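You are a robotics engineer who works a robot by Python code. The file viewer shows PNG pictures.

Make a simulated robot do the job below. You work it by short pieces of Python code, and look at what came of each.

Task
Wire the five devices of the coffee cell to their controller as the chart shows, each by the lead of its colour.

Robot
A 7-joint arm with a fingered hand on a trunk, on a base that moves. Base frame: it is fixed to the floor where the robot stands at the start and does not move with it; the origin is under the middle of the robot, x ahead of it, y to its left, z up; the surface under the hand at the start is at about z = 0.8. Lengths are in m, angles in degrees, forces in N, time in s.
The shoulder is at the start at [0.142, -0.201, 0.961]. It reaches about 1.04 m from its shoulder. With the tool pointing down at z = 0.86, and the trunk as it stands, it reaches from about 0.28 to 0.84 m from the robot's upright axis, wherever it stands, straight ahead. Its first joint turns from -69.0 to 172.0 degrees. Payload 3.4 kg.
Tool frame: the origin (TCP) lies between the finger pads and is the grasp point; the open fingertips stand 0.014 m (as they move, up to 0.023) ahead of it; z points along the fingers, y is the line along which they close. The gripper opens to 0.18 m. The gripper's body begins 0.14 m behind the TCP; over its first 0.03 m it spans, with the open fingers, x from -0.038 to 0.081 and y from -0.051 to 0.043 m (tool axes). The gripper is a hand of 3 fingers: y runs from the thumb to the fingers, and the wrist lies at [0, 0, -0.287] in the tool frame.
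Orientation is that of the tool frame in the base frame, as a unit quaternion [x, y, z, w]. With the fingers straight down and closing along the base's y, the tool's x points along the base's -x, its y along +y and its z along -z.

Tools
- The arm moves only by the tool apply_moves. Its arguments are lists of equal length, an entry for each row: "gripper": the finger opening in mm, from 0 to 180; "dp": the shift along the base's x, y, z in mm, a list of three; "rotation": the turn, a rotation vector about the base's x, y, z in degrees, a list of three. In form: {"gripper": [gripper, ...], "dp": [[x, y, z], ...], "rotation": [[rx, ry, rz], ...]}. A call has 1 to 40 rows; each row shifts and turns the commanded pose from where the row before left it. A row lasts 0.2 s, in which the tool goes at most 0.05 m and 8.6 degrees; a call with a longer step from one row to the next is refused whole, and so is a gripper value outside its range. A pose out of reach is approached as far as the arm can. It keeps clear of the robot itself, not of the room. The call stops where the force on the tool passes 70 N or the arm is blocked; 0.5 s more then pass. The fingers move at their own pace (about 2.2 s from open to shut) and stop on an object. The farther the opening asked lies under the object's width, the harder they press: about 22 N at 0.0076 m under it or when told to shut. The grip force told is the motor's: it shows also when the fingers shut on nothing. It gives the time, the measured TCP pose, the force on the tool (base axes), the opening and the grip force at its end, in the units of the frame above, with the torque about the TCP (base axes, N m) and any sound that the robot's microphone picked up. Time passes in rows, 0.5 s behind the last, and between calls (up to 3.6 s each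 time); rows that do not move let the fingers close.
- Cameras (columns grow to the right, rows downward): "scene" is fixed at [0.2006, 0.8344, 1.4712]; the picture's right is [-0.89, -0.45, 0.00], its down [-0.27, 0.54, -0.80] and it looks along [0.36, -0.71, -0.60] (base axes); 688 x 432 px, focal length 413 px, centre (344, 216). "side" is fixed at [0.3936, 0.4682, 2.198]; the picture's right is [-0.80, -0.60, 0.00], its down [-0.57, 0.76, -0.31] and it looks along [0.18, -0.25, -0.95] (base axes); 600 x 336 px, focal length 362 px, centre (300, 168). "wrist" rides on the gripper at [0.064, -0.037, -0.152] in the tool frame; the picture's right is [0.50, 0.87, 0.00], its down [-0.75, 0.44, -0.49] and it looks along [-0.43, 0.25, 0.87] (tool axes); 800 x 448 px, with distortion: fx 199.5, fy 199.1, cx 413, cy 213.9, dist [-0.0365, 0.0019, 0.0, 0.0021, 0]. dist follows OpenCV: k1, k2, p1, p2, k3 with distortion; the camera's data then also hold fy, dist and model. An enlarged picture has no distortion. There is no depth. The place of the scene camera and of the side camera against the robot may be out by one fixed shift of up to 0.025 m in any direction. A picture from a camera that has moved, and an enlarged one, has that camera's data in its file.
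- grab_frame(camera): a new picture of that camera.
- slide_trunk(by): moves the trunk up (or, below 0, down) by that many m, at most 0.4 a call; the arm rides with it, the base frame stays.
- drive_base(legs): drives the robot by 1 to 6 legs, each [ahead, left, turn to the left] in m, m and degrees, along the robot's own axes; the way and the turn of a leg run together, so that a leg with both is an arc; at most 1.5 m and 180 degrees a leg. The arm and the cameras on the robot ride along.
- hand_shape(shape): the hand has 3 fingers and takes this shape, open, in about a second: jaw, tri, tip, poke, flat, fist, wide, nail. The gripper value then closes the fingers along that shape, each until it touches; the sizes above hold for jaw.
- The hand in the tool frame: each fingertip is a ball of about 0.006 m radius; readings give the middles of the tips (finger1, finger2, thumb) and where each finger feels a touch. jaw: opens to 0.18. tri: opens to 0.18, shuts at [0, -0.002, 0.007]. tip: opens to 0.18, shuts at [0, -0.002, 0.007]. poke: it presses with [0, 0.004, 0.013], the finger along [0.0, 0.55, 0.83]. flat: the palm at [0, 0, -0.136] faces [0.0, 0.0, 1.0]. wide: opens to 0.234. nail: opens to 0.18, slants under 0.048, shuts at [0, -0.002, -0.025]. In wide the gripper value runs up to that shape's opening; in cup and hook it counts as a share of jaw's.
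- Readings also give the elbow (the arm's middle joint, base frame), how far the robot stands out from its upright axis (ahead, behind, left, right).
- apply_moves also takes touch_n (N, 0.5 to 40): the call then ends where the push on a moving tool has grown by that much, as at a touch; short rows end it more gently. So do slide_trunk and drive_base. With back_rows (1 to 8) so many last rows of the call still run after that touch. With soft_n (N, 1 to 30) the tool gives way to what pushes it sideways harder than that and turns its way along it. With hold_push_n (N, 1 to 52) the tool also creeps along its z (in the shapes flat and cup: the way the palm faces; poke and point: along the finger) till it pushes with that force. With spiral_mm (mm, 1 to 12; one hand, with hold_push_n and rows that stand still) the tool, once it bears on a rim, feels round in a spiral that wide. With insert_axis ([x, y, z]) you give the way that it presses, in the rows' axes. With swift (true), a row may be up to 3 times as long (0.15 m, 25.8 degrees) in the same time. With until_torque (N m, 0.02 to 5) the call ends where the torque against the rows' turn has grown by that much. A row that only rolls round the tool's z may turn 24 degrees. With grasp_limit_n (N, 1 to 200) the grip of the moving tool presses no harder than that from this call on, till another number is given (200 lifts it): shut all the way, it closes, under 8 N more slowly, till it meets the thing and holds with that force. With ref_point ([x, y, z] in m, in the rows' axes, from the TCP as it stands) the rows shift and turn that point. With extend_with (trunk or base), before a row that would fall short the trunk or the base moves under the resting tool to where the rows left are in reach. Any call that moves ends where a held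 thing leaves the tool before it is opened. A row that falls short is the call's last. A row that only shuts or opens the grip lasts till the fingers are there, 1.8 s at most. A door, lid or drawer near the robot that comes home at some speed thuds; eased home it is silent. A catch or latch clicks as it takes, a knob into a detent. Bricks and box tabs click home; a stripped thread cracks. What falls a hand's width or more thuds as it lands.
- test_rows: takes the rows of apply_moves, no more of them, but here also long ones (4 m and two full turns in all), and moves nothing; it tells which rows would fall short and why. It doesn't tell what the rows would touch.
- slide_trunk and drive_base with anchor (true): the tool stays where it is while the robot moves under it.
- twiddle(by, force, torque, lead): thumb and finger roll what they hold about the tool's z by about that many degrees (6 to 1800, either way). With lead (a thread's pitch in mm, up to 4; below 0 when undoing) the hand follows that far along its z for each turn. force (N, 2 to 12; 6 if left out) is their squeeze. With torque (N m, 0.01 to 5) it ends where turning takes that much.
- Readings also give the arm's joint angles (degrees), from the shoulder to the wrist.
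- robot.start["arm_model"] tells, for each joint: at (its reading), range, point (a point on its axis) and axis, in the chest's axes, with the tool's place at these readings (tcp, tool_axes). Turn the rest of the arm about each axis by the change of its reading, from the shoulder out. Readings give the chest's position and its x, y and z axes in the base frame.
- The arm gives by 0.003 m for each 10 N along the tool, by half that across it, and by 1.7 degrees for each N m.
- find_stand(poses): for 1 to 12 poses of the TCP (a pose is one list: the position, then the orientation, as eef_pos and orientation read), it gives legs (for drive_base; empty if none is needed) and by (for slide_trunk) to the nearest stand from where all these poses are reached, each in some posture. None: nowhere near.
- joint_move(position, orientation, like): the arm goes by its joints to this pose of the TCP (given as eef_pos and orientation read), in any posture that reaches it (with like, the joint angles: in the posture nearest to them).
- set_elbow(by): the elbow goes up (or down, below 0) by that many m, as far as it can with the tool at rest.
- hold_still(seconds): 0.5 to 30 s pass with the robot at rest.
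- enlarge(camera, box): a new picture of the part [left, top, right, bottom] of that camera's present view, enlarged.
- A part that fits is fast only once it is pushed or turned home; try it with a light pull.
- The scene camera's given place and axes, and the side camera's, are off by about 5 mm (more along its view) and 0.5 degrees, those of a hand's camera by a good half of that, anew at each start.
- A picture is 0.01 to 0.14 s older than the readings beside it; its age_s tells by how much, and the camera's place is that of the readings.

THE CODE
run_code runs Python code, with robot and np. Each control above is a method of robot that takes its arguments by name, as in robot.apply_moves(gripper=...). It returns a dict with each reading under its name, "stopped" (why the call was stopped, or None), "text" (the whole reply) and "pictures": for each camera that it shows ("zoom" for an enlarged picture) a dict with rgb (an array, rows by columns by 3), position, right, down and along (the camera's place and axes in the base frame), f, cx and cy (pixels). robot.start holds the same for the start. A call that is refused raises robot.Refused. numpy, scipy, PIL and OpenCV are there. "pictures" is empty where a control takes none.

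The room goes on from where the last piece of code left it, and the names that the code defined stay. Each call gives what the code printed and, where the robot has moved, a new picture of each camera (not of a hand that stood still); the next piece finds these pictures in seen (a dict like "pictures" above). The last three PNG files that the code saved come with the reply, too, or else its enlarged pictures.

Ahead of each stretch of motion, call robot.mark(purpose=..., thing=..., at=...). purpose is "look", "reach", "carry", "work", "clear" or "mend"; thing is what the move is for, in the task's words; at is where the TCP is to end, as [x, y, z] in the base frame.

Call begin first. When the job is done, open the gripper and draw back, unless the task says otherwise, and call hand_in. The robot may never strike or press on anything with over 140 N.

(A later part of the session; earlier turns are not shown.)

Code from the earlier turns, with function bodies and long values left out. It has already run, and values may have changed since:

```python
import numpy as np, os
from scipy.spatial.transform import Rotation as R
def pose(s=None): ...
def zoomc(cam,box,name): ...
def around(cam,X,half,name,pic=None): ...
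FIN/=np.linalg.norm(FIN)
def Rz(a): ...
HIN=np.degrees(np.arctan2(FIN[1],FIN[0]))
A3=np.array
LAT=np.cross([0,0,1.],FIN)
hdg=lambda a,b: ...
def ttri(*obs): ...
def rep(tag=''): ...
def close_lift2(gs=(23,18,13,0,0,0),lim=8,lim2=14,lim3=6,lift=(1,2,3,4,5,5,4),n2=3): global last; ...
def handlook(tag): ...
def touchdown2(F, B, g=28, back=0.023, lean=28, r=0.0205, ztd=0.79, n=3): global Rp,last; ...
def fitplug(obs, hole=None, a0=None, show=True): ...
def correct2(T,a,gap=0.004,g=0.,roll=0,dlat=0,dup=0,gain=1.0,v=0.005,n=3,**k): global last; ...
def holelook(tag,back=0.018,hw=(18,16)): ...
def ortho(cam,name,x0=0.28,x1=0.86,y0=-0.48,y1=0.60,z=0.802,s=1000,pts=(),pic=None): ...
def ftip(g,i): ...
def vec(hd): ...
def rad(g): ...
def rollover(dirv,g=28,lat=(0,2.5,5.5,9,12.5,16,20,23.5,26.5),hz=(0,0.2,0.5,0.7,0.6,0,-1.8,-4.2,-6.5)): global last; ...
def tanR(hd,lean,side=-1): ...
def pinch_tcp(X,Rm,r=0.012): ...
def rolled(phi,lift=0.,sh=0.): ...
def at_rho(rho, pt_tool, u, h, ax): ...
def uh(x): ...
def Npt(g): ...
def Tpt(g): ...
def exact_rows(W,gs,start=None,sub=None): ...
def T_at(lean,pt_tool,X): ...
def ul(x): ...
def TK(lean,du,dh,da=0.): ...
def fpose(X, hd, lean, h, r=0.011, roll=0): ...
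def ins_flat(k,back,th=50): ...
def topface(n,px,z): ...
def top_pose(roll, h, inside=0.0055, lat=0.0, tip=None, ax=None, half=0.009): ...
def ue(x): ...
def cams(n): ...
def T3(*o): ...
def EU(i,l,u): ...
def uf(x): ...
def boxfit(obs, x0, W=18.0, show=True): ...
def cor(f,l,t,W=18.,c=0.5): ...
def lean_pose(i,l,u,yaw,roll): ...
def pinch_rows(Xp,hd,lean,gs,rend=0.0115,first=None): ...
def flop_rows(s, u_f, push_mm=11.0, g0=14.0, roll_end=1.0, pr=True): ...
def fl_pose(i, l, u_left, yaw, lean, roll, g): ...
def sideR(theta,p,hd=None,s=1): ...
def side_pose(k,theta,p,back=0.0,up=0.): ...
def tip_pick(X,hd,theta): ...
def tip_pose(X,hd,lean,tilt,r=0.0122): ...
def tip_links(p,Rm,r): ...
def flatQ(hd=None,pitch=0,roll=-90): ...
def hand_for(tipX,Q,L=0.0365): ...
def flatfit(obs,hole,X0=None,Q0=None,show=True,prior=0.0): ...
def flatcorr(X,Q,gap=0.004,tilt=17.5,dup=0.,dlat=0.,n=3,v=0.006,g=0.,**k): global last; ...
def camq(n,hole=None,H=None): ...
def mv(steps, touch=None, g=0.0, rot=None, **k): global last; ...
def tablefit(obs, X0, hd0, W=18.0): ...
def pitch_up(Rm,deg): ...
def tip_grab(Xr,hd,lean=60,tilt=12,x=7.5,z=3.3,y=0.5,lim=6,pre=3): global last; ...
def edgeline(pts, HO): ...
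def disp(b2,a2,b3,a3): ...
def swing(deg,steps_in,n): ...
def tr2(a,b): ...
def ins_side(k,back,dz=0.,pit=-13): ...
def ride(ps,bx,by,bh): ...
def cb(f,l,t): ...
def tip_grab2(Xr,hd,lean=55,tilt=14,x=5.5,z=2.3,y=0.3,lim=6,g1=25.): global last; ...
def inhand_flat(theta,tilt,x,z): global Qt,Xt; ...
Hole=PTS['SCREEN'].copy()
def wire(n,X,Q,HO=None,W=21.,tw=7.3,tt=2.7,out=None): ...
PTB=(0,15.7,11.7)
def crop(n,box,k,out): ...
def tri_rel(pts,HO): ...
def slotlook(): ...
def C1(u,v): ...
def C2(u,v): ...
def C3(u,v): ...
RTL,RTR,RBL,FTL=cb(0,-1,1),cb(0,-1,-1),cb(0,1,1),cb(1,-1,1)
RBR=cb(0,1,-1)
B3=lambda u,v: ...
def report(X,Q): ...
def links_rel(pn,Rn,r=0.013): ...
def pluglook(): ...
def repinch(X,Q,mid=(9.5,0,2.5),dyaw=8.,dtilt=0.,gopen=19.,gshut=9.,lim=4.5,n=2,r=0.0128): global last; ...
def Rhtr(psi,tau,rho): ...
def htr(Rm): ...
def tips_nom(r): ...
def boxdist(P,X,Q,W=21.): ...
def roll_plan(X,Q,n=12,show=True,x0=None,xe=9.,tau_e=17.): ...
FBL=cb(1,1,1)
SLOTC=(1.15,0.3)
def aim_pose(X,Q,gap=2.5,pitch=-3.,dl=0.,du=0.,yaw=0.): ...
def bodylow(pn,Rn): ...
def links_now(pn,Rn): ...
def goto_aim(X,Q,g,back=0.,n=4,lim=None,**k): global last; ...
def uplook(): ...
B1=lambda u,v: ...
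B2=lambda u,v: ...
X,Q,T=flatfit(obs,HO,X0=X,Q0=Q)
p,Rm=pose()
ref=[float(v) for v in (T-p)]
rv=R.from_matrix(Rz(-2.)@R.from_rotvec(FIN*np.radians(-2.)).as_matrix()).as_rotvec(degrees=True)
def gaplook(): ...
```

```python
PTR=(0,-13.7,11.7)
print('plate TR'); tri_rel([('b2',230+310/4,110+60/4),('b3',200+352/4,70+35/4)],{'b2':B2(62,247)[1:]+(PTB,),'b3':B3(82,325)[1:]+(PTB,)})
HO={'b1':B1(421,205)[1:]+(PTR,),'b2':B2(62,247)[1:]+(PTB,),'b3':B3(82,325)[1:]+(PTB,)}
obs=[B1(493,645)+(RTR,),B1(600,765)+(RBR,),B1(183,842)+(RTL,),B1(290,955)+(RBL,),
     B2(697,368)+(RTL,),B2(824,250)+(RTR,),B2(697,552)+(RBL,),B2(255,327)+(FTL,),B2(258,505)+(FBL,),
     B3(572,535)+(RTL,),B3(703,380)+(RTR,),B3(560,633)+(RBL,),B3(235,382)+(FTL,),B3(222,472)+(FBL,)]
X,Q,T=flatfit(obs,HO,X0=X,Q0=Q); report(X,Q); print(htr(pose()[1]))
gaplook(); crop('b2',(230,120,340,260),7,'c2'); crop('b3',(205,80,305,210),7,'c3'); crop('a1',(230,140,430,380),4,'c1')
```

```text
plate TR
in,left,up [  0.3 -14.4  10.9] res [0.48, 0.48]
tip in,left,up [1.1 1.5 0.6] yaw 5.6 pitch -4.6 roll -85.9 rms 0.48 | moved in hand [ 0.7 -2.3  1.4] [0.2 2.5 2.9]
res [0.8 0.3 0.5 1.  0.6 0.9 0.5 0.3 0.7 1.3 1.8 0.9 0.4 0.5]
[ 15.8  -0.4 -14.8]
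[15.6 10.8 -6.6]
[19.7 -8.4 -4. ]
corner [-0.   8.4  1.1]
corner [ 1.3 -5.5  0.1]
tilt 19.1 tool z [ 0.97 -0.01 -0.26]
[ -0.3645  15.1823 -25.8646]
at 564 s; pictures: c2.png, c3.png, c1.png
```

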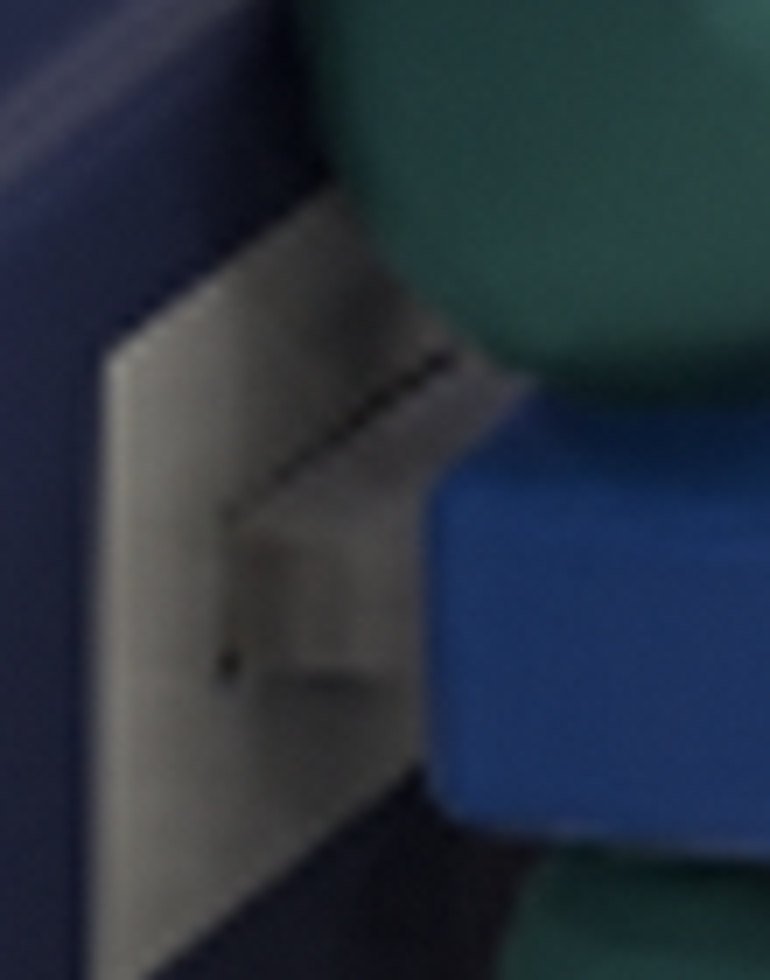

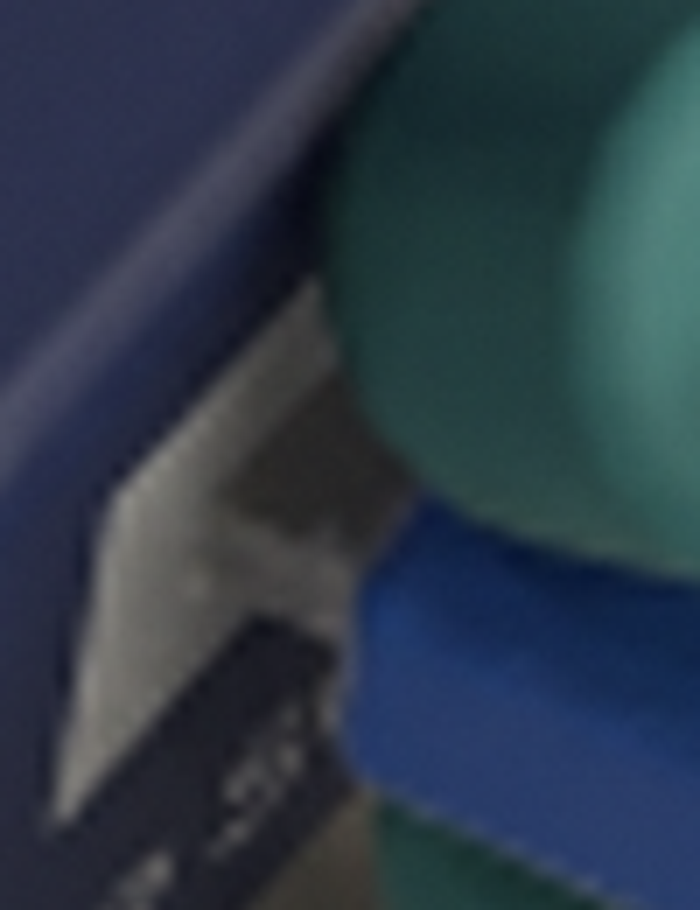

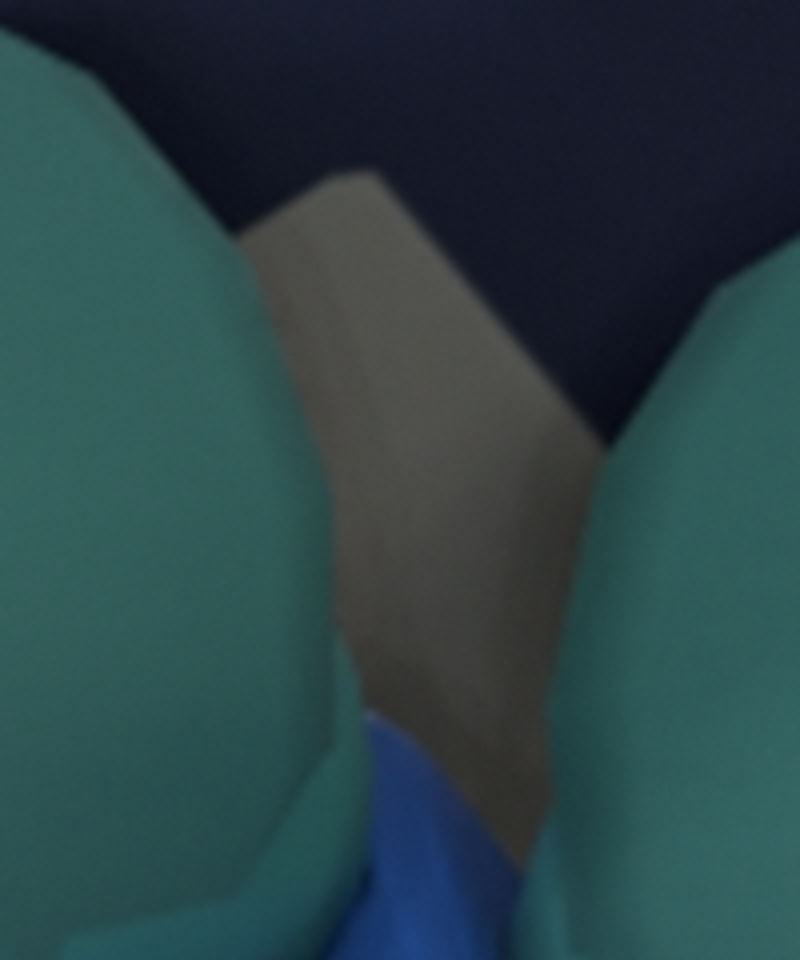

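```python
def aim_pose(X,Q,gap=2.5,pitch=-3.,dl=0.,du=0.,yaw=0.,roll=-90.):
    p,Rm=pose(); T=X+Q[:,0]*0.0365; dR=flatQ(HIN+yaw,pitch,roll)@Q.T
    Tn=Hole+(-FIN*gap+LAT*(SLOTC[0]+dl)+A3([0,0,SLOTC[1]+du]))/1000
    return Tn+dR@(p-T),dR@Rm
links_now(*pose())
pn,Rn=aim_pose(X,Q,gap=0.6,pitch=-9.5,roll=-91,dl=-0.1); print(htr(Rn)); links_now(pn,Rn)
goto_aim(X,Q,5.,back=1.8,n=3,lim=3.5,gap=1.2,pitch=-9.5,roll=-91,dl=-0.1,du=0.3)
uplook()
```

```text
f1 [[-19.0, -15.0, 40.0], [-37.0, -46.0, 43.0], [-85.0, -70.0, 55.0]]
   f2 [[-21.0, -4.0, 32.0], [-48.0, 12.0, 13.0], [-101.0, 22.0, 10.0]]
   th [[-16.0, -5.0, 50.0], [-29.0, 8.0, 81.0], [-73.0, 15.0, 112.0]]
[ -7.041   19.6793 -31.5617]
   f1 [[-22.0, -14.0, 43.0], [-42.0, -42.0, 51.0], [-91.0, -61.0, 68.0]]
   f2 [[-24.0, -3.0, 34.0], [-50.0, 14.0, 16.0], [-102.0, 28.0, 16.0]]
   th [[-18.0, -3.0, 51.0], [-27.0, 14.0, 82.0], [-67.0, 27.0, 115.0]]
 None [0.754, -0.3953, 0.8467] [-0.6, 0.3, 1.3] ['clock: 565.9', 'opening: 0.0101', 'grasp_force: 3.8', 'fingertips: [[0.005, 0.0024, 0.0055], [-0.0076, 0.0081, 0.0067], [-0.0001, -0.0114, 0.0067]]', 'touch: [[-0.0001, 0.0012, 0.0055], [-0.0063, 0.0044, 0.0067], [-0.0019, -0.0086, 0.0077]]']
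at 566 s; pictures: scene, wrist, side, c1.png, c2.png, c3.png
```

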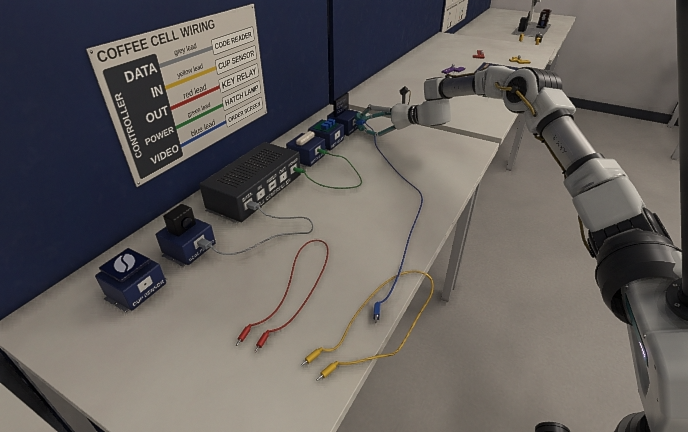

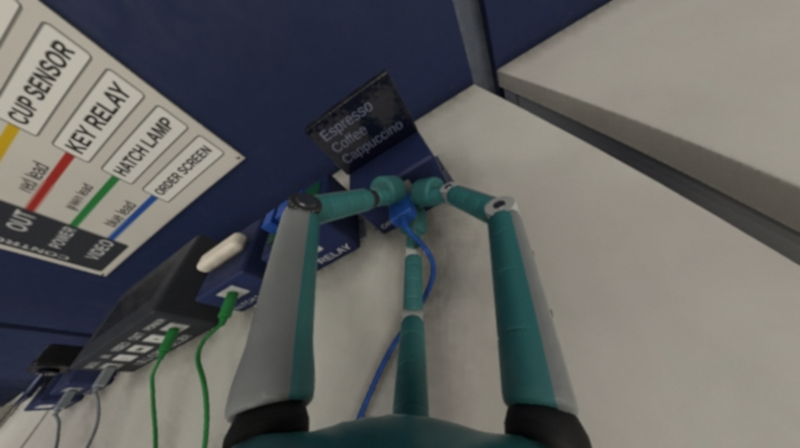

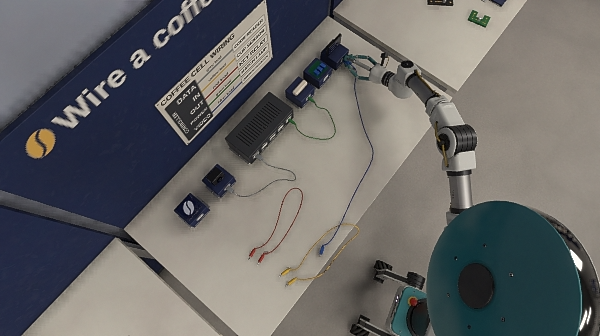

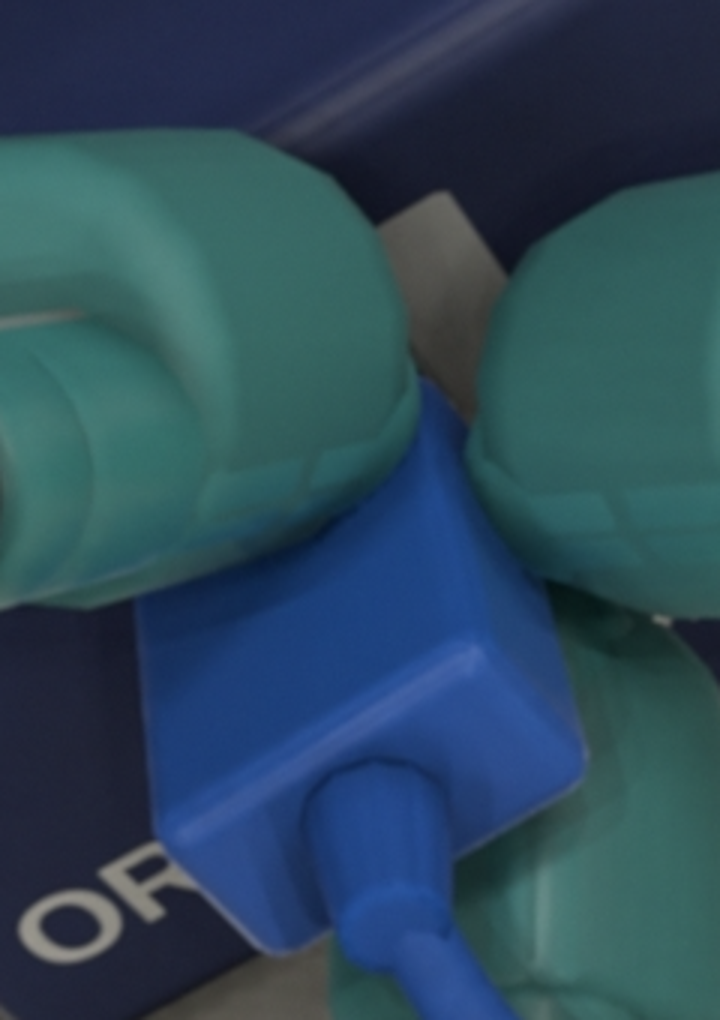

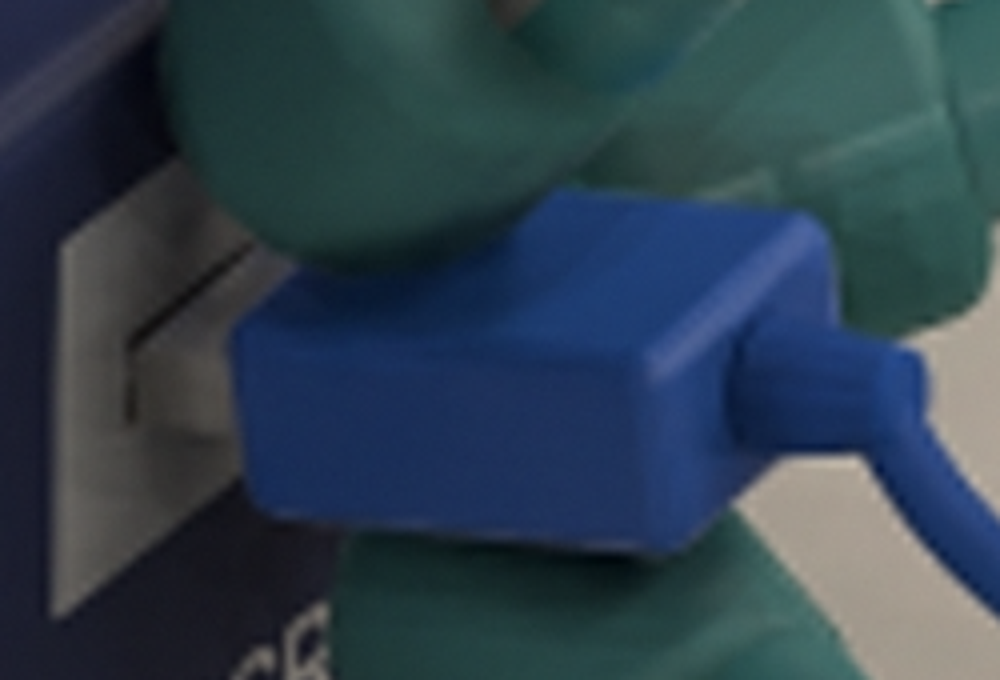

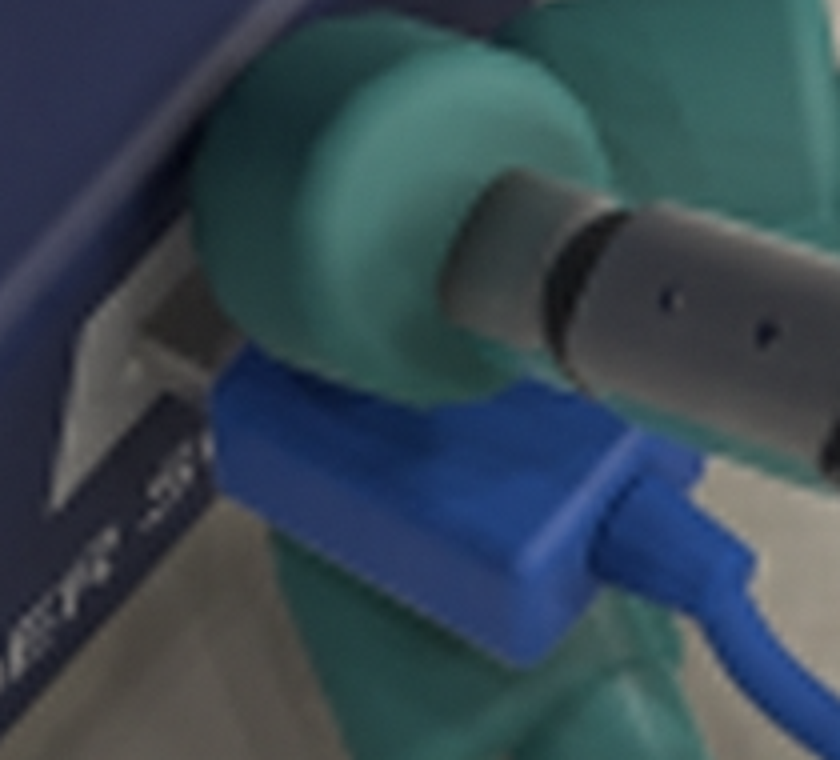

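```python
PTR=(0,-14.2,11.2)
HO={'b1':B1(445,187)[1:]+(PTR,),'b2':B2(62,247)[1:]+(PTB,),'b3':B3(82,325)[1:]+(PTB,)}
obs=[B1(472,655)+(RTR,),B1(582,772)+(RBR,),B1(168,840)+(RTL,),B1(270,950)+(RBL,),
     B2(652,368)+(RTL,),B2(815,223)+(RTR,),B2(668,550)+(RBL,),B2(242,333)+(FTL,),B2(260,512)+(FBL,),
     B3(527,562)+(RTL,),B3(527,662)+(RBL,),B3(220,392)+(FTL,),B3(218,485)+(FBL,)]
X,Q,T=flatfit(obs,HO,X0=X,Q0=Q); report(X,Q); print(htr(pose()[1]))
gaplook(); crop('b2',(230,120,340,260),7,'c2')
```

```text
tip in,left,up [-0.2  1.   0.7] yaw -1.9 pitch -8.7 roll -91.5 rms 0.48 | moved in hand [-1.   4.3  2.7] [-5.6  4.1 -6.8]
res [1.  0.9 0.9 1.3 0.7 1.3 0.6 0.5 0.7 1.3 0.5 0.5 0.3]
[ 15.2  -2.1 -14.3]
[14.5  9.1 -6.1]
[ 18.6 -11.2  -3.2]
corner [-0.5  8.   0.6]
corner [-0.9 -6.   1. ]
tilt 12.2 tool z [ 0.94 -0.11 -0.34]
[ -6.9468  19.577  -31.4343]
at 566 s; pictures: b3.png, c3.png, c2.png
```

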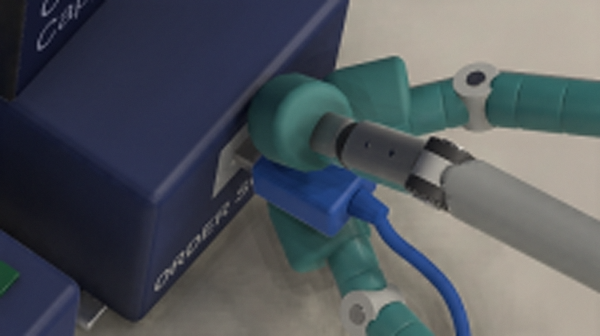

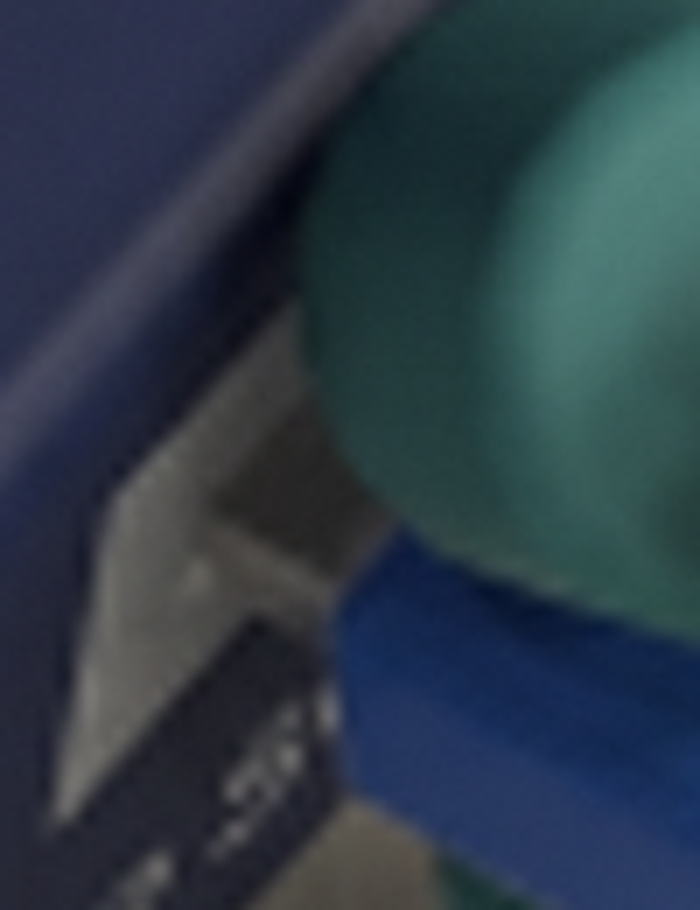

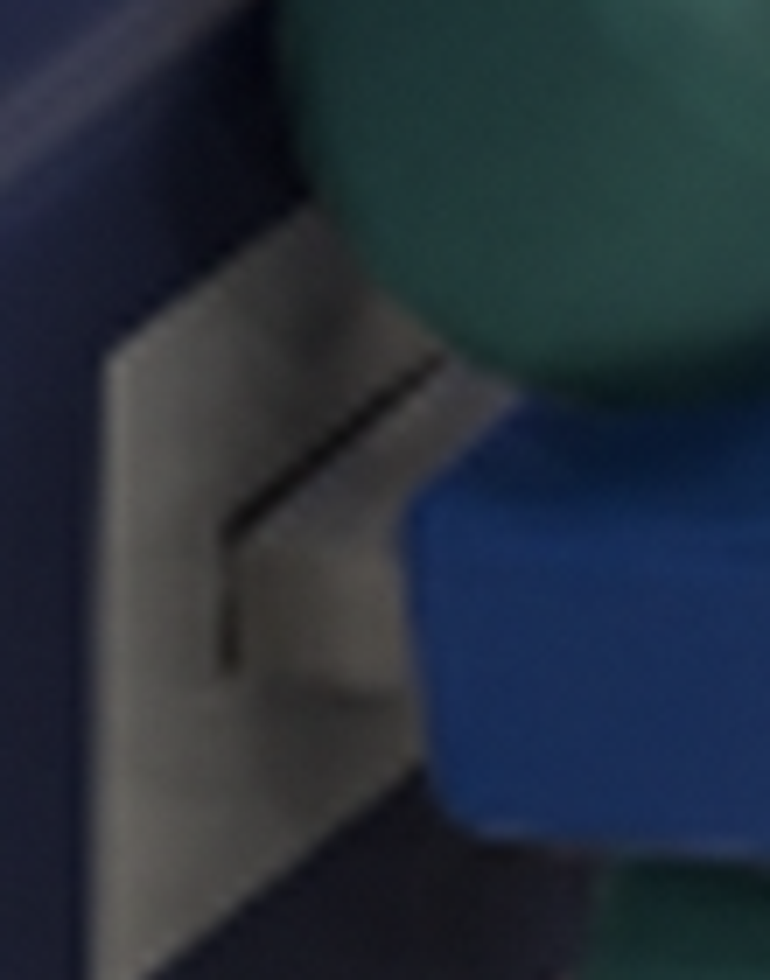

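```python
p,Rm=pose(); ref=[float(v) for v in (T-p)]
rr=lambda a,y=0:list(FIN*a+A3([0,0,y]))
steps=[(0.3,0.1,0),(0.8,0,-0.1),(0.8,0,-0.1),(0.8,0,-0.15),(0.8,0,-0.15),(0.7,0,-0.15),(0.7,0,-0.2),(0.7,0,-0.3),(0.7,0,-0.4),(0,0,0),(0,0,0)]
rot=[rr(1.2,1.2),rr(0),rr(0),rr(0),rr(1),rr(-1),rr(-1),rr(1),rr(0),rr(0),rr(0)]
mv(steps,3.5,g=5.,rot=rot,ref_point=ref,grasp_limit_n=4)
uplook()
```

```text
moved in,left,up [ 2.  -1.3 -1.5] F [-1.5, -0.4, 0.0] | stopped in row 8: the force on the tool changed by as much as was asked; the commanded pose now lies on the row's line, as far along as the tool got | ['grasp_force: 4.2', 'fingertips: [[0.005, 0.0024, 0.0055], [-0.0076, 0.0081, 0.0067], [-0.0004, -0.0114, 0.007]]', 'touch: [[-0.0004, 0.0004, 0.0052], [-0.0054, 0.0039, 0.006], [-0.0015, -0.0088, 0.0085]]']
at 568 s; pictures: scene, wrist, side, c1.png, c2.png, c3.png
```

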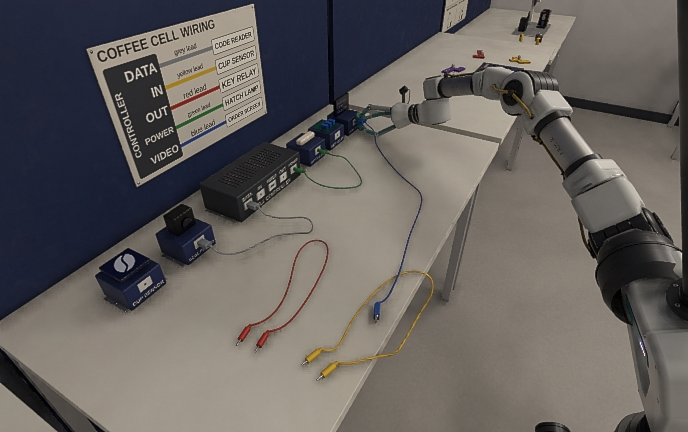

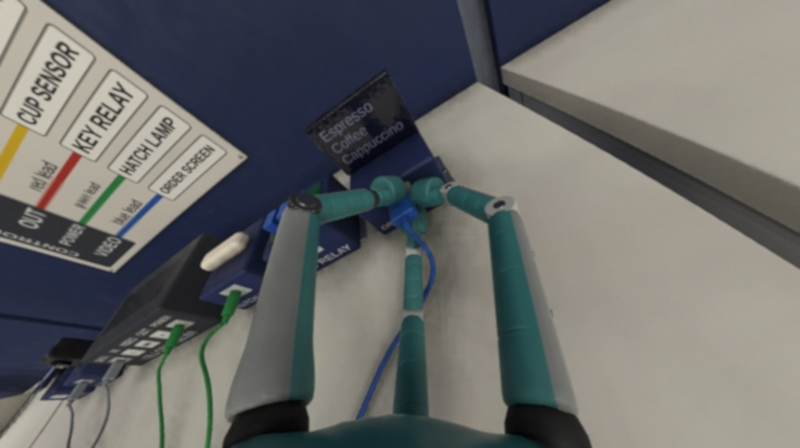

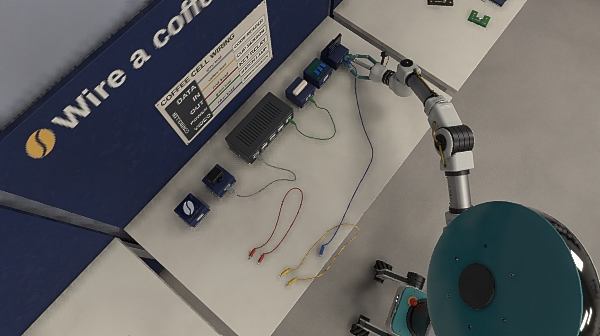

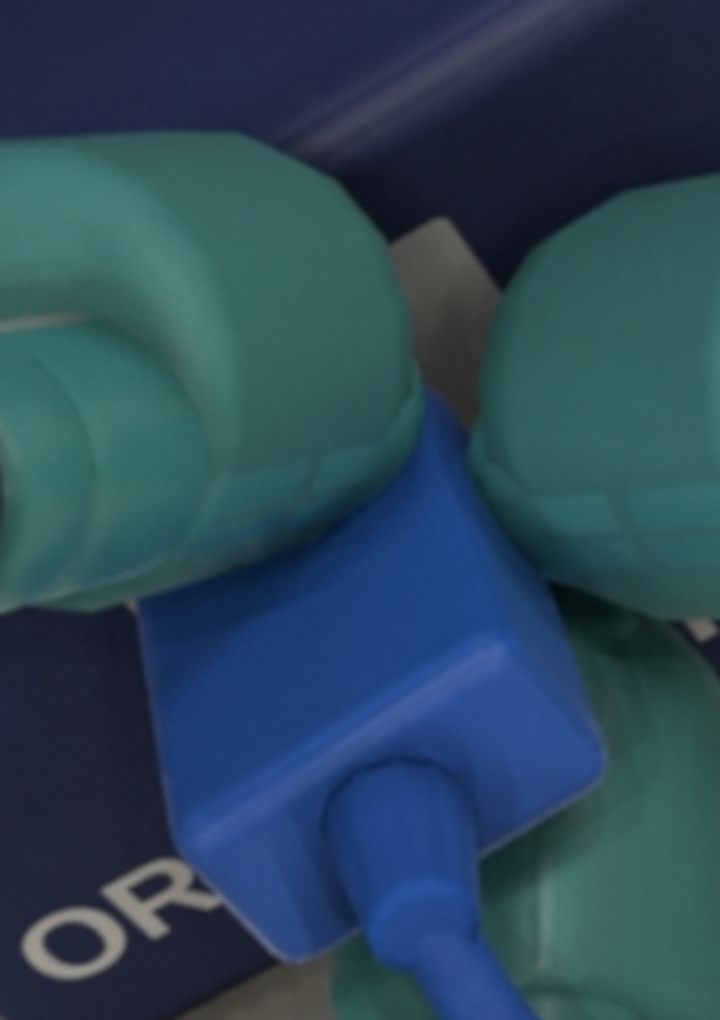

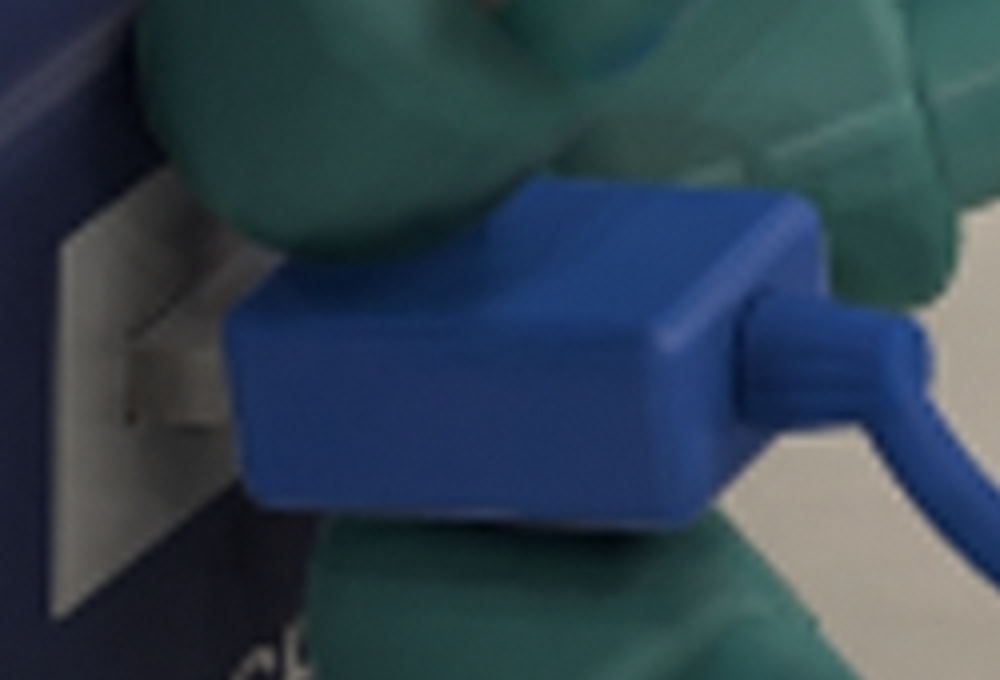

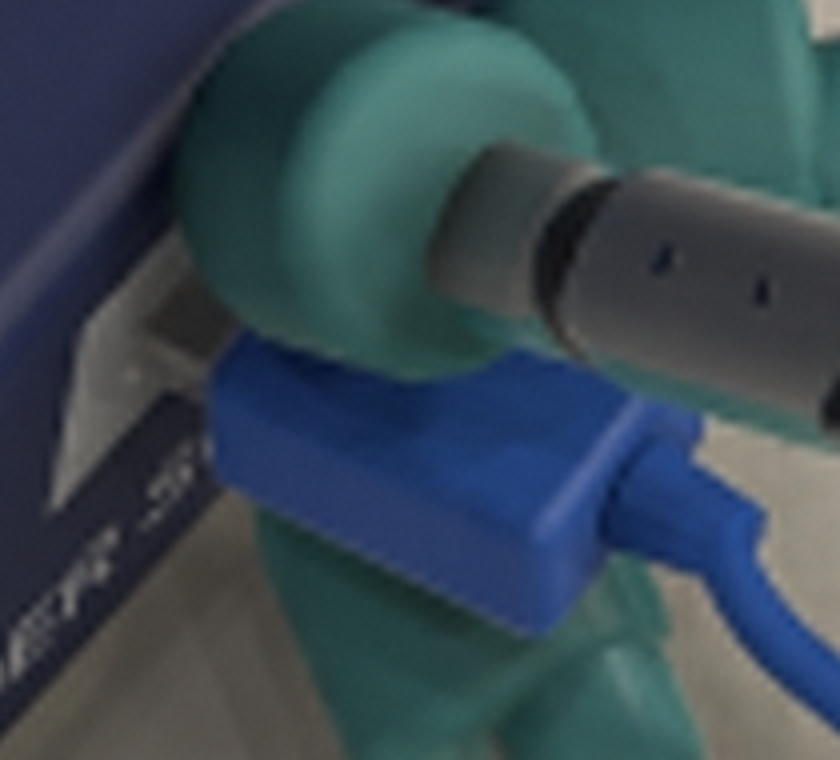

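```python
HO={'b1':B1(443,212)[1:]+(PTR,),'b2':B2(62,247)[1:]+(PTB,),'b3':B3(82,325)[1:]+(PTB,)}
obs=[B1(497,650)+(RTR,),B1(602,772)+(RBR,),B1(185,845)+(RTL,),B1(290,958)+(RBL,),
     B2(660,342)+(RTL,),B2(808,207)+(RTR,),B2(678,523)+(RBL,),B2(235,322)+(FTL,),B2(255,500)+(FBL,),
     B3(542,530)+(RTL,),B3(542,630)+(RBL,),B3(220,378)+(FTL,),B3(218,470)+(FBL,)]
X,Q,T=flatfit(obs,HO,X0=X,Q0=Q); report(X,Q); print(htr(pose()[1]))
gaplook(); crop('b2',(230,120,340,260),7,'c2')
```

```text
tip in,left,up [1.  0.9 0.6] yaw 1.8 pitch -9.0 roll -89.6 rms 0.46 | moved in hand [ 1.1 -2.4  0.1] [1.9 0.3 3.3]
res [0.9 0.9 0.9 1.4 0.7 1.1 0.4 0.5 0.7 1.2 0.6 0.4 0.3]
[ 15.3  -1.  -14.1]
[15.1 10.3 -6. ]
[19.5 -9.7 -2.8]
corner [0.3 7.9 0.7]
corner [ 0.7 -6.1  0.7]
tilt 14.4 tool z [ 0.94 -0.09 -0.34]
[ -5.6778  19.809  -30.7462]
at 568 s; pictures: b3.png, c3.png, c2.png
```

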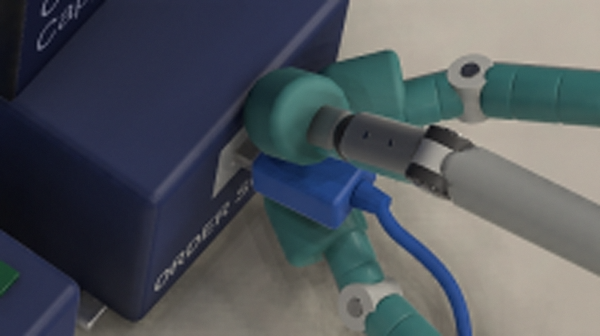

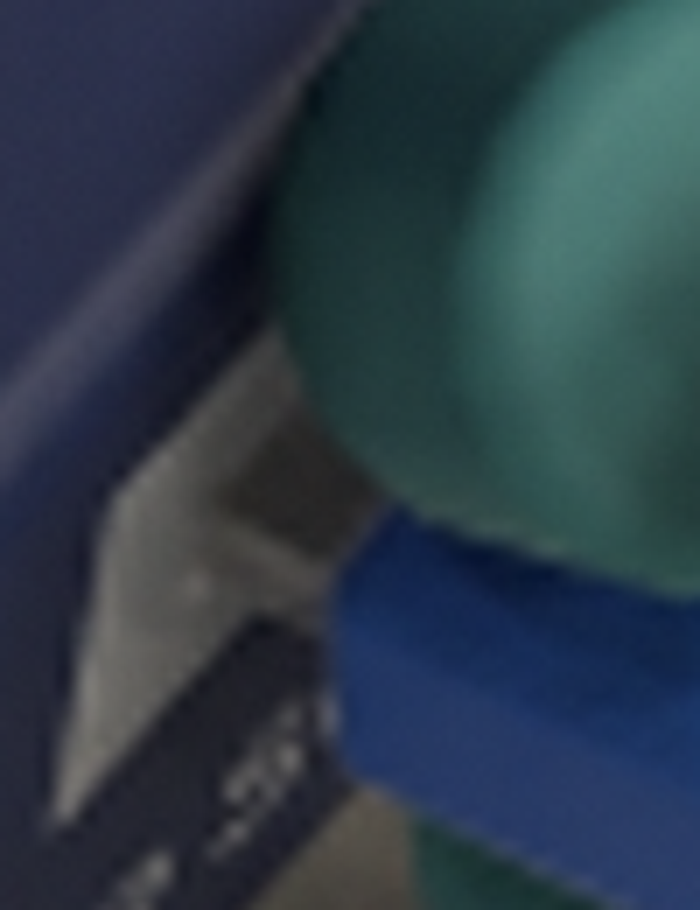

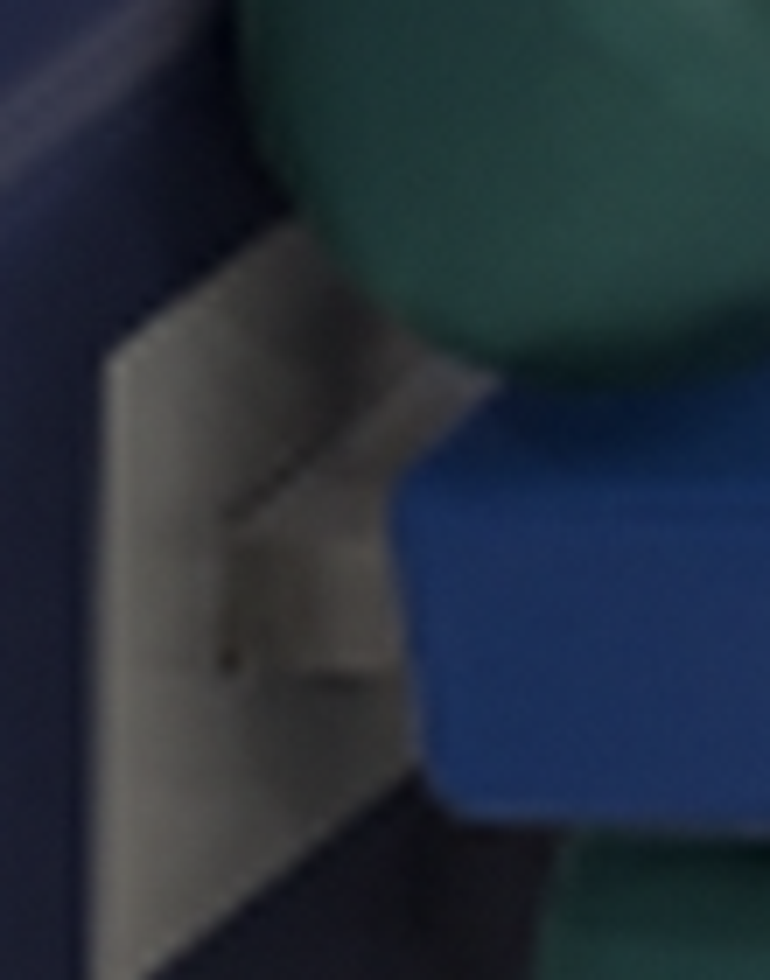

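```python
mv([(-0.3,0.2,-0.6),(0.3,0.1,-0.5),(0.7,0,-0.3),(0.8,0,-0.3),(0.8,0,-0.3),(0.7,0,-0.3),(0.7,0,-0.3),(0.6,0,-0.2),(0,0,0),(0,0,0)],3.5,g=5.,grasp_limit_n=4)
uplook()
```

```text
moved in,left,up [ 0.9 -0.1  0.3] F [-0.8, -1.2, 0.7] | stopped in row 8: the force on the tool changed by as much as was asked; the commanded pose now lies on the row's line, as far along as the tool got | ['grasp_force: 4.3', 'fingertips: [[0.005, 0.0024, 0.0055], [-0.0076, 0.0081, 0.0067], [-0.0004, -0.0114, 0.007]]', 'touch: [[0.0, 0.0008, 0.005], [-0.006, 0.0041, 0.0059], [-0.0025, -0.0084, 0.0087]]']
at 570 s; pictures: scene, wrist, side, c1.png, c2.png, c3.png
```

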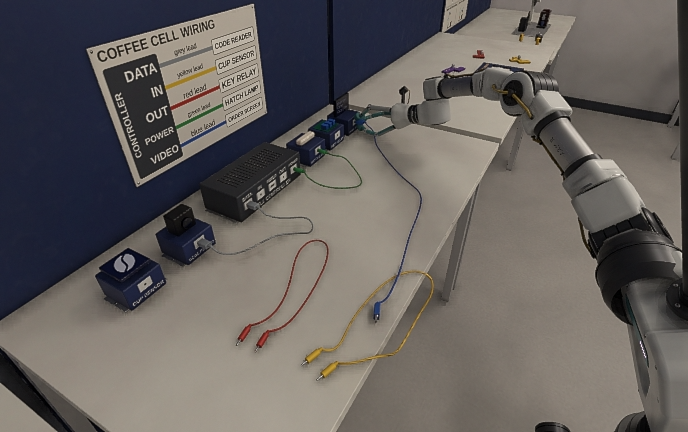

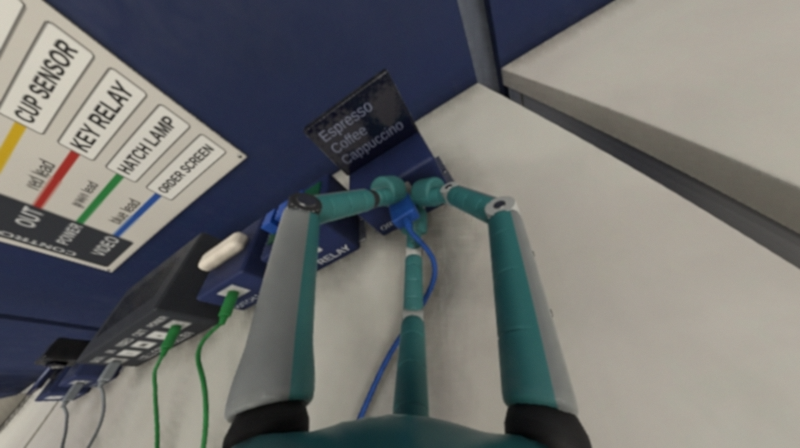

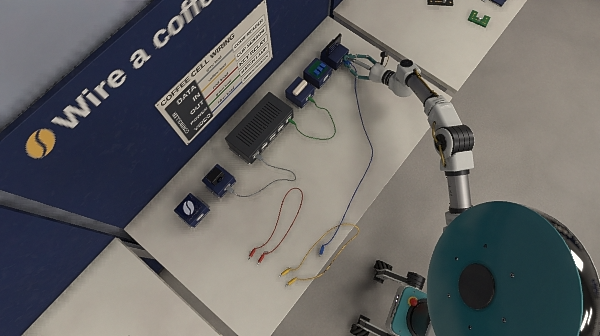

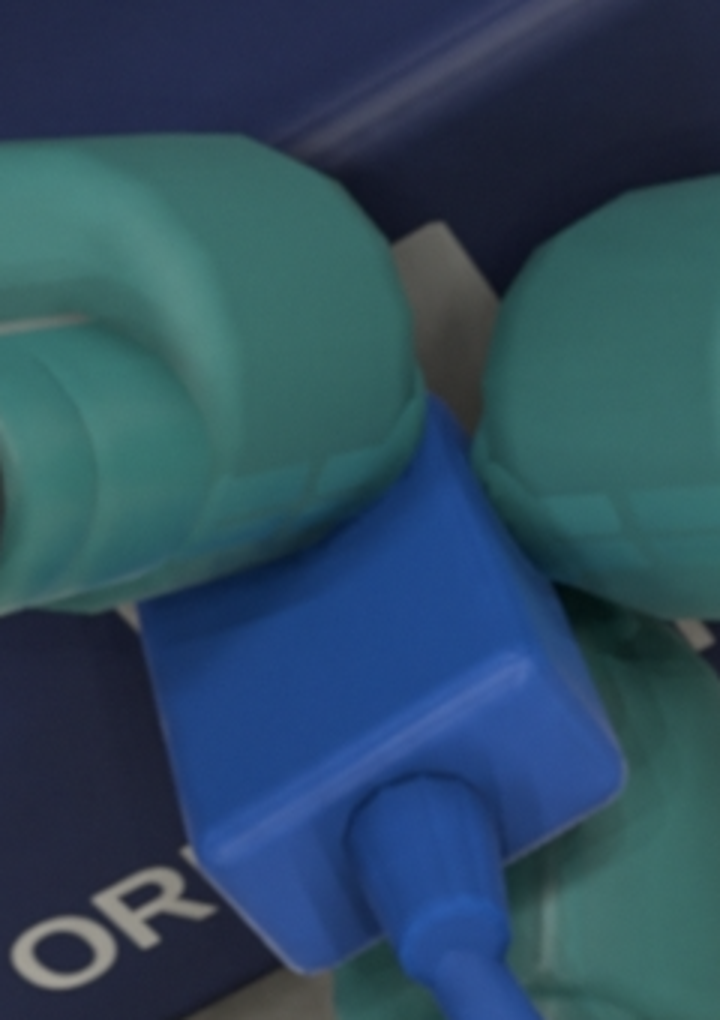

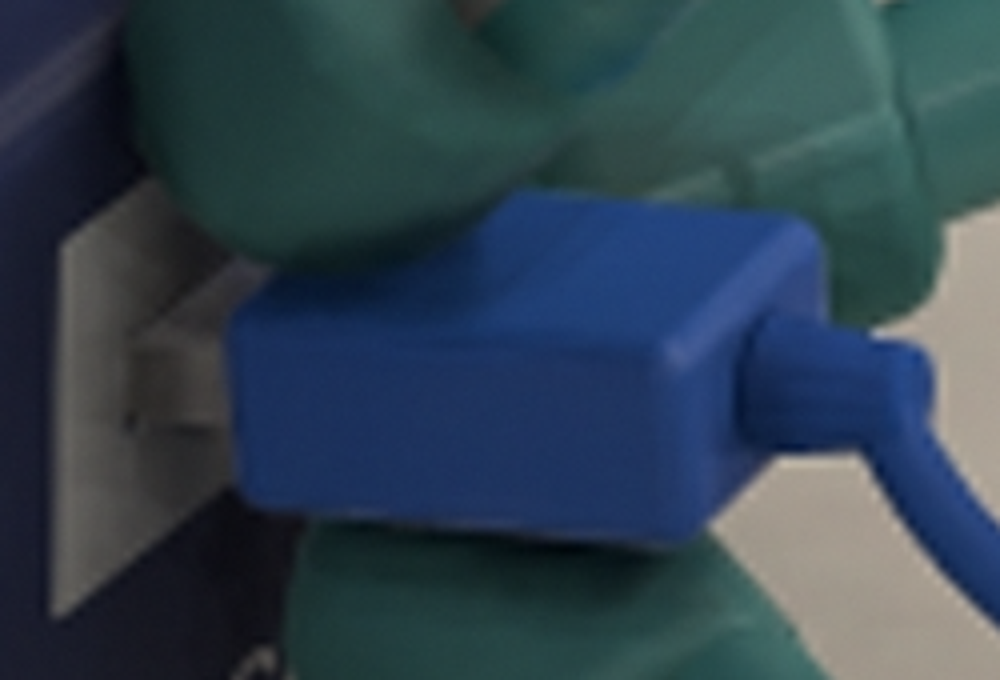

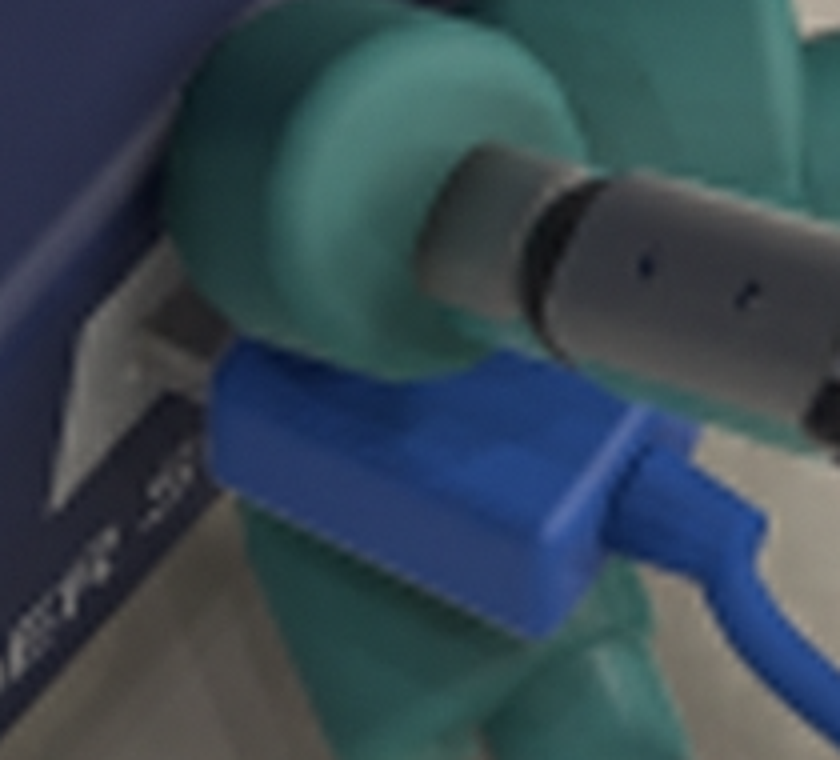

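```python
p,Rm=pose(); ref=[float(v) for v in (T-p)]
mv([(-1.8,0,0),(-0.5,0.0,-0.7),(0,0,-0.3),(0,0,0),(0,0,0)],g=5.,rot=[[0,0,0],rr(-0.5,-1.5),rr(0,-1),[0,0,0],[0,0,0]],ref_point=ref,grasp_limit_n=4)
uplook(); crop('b2',(230,120,340,260),7,'c4')
```

```text
moved in,left,up [-1.4  2.2 -1.4] F [0.0, -1.0, 1.4] | None | ['mean force: [-0.3, -0.7, 2.63]', 'grasp_force: 3.8', 'fingertips: [[0.0042, 0.0031, 0.0064], [-0.0089, 0.009, 0.0061], [0.0003, -0.0121, 0.0076]]', 'touch: [[-0.0003, 0.0016, 0.005], [-0.007, 0.003, 0.006], [-0.0027, -0.0082, 0.0079]]']
at 571 s; pictures: scene, wrist, side, c2.png, c3.png, c4.png
```

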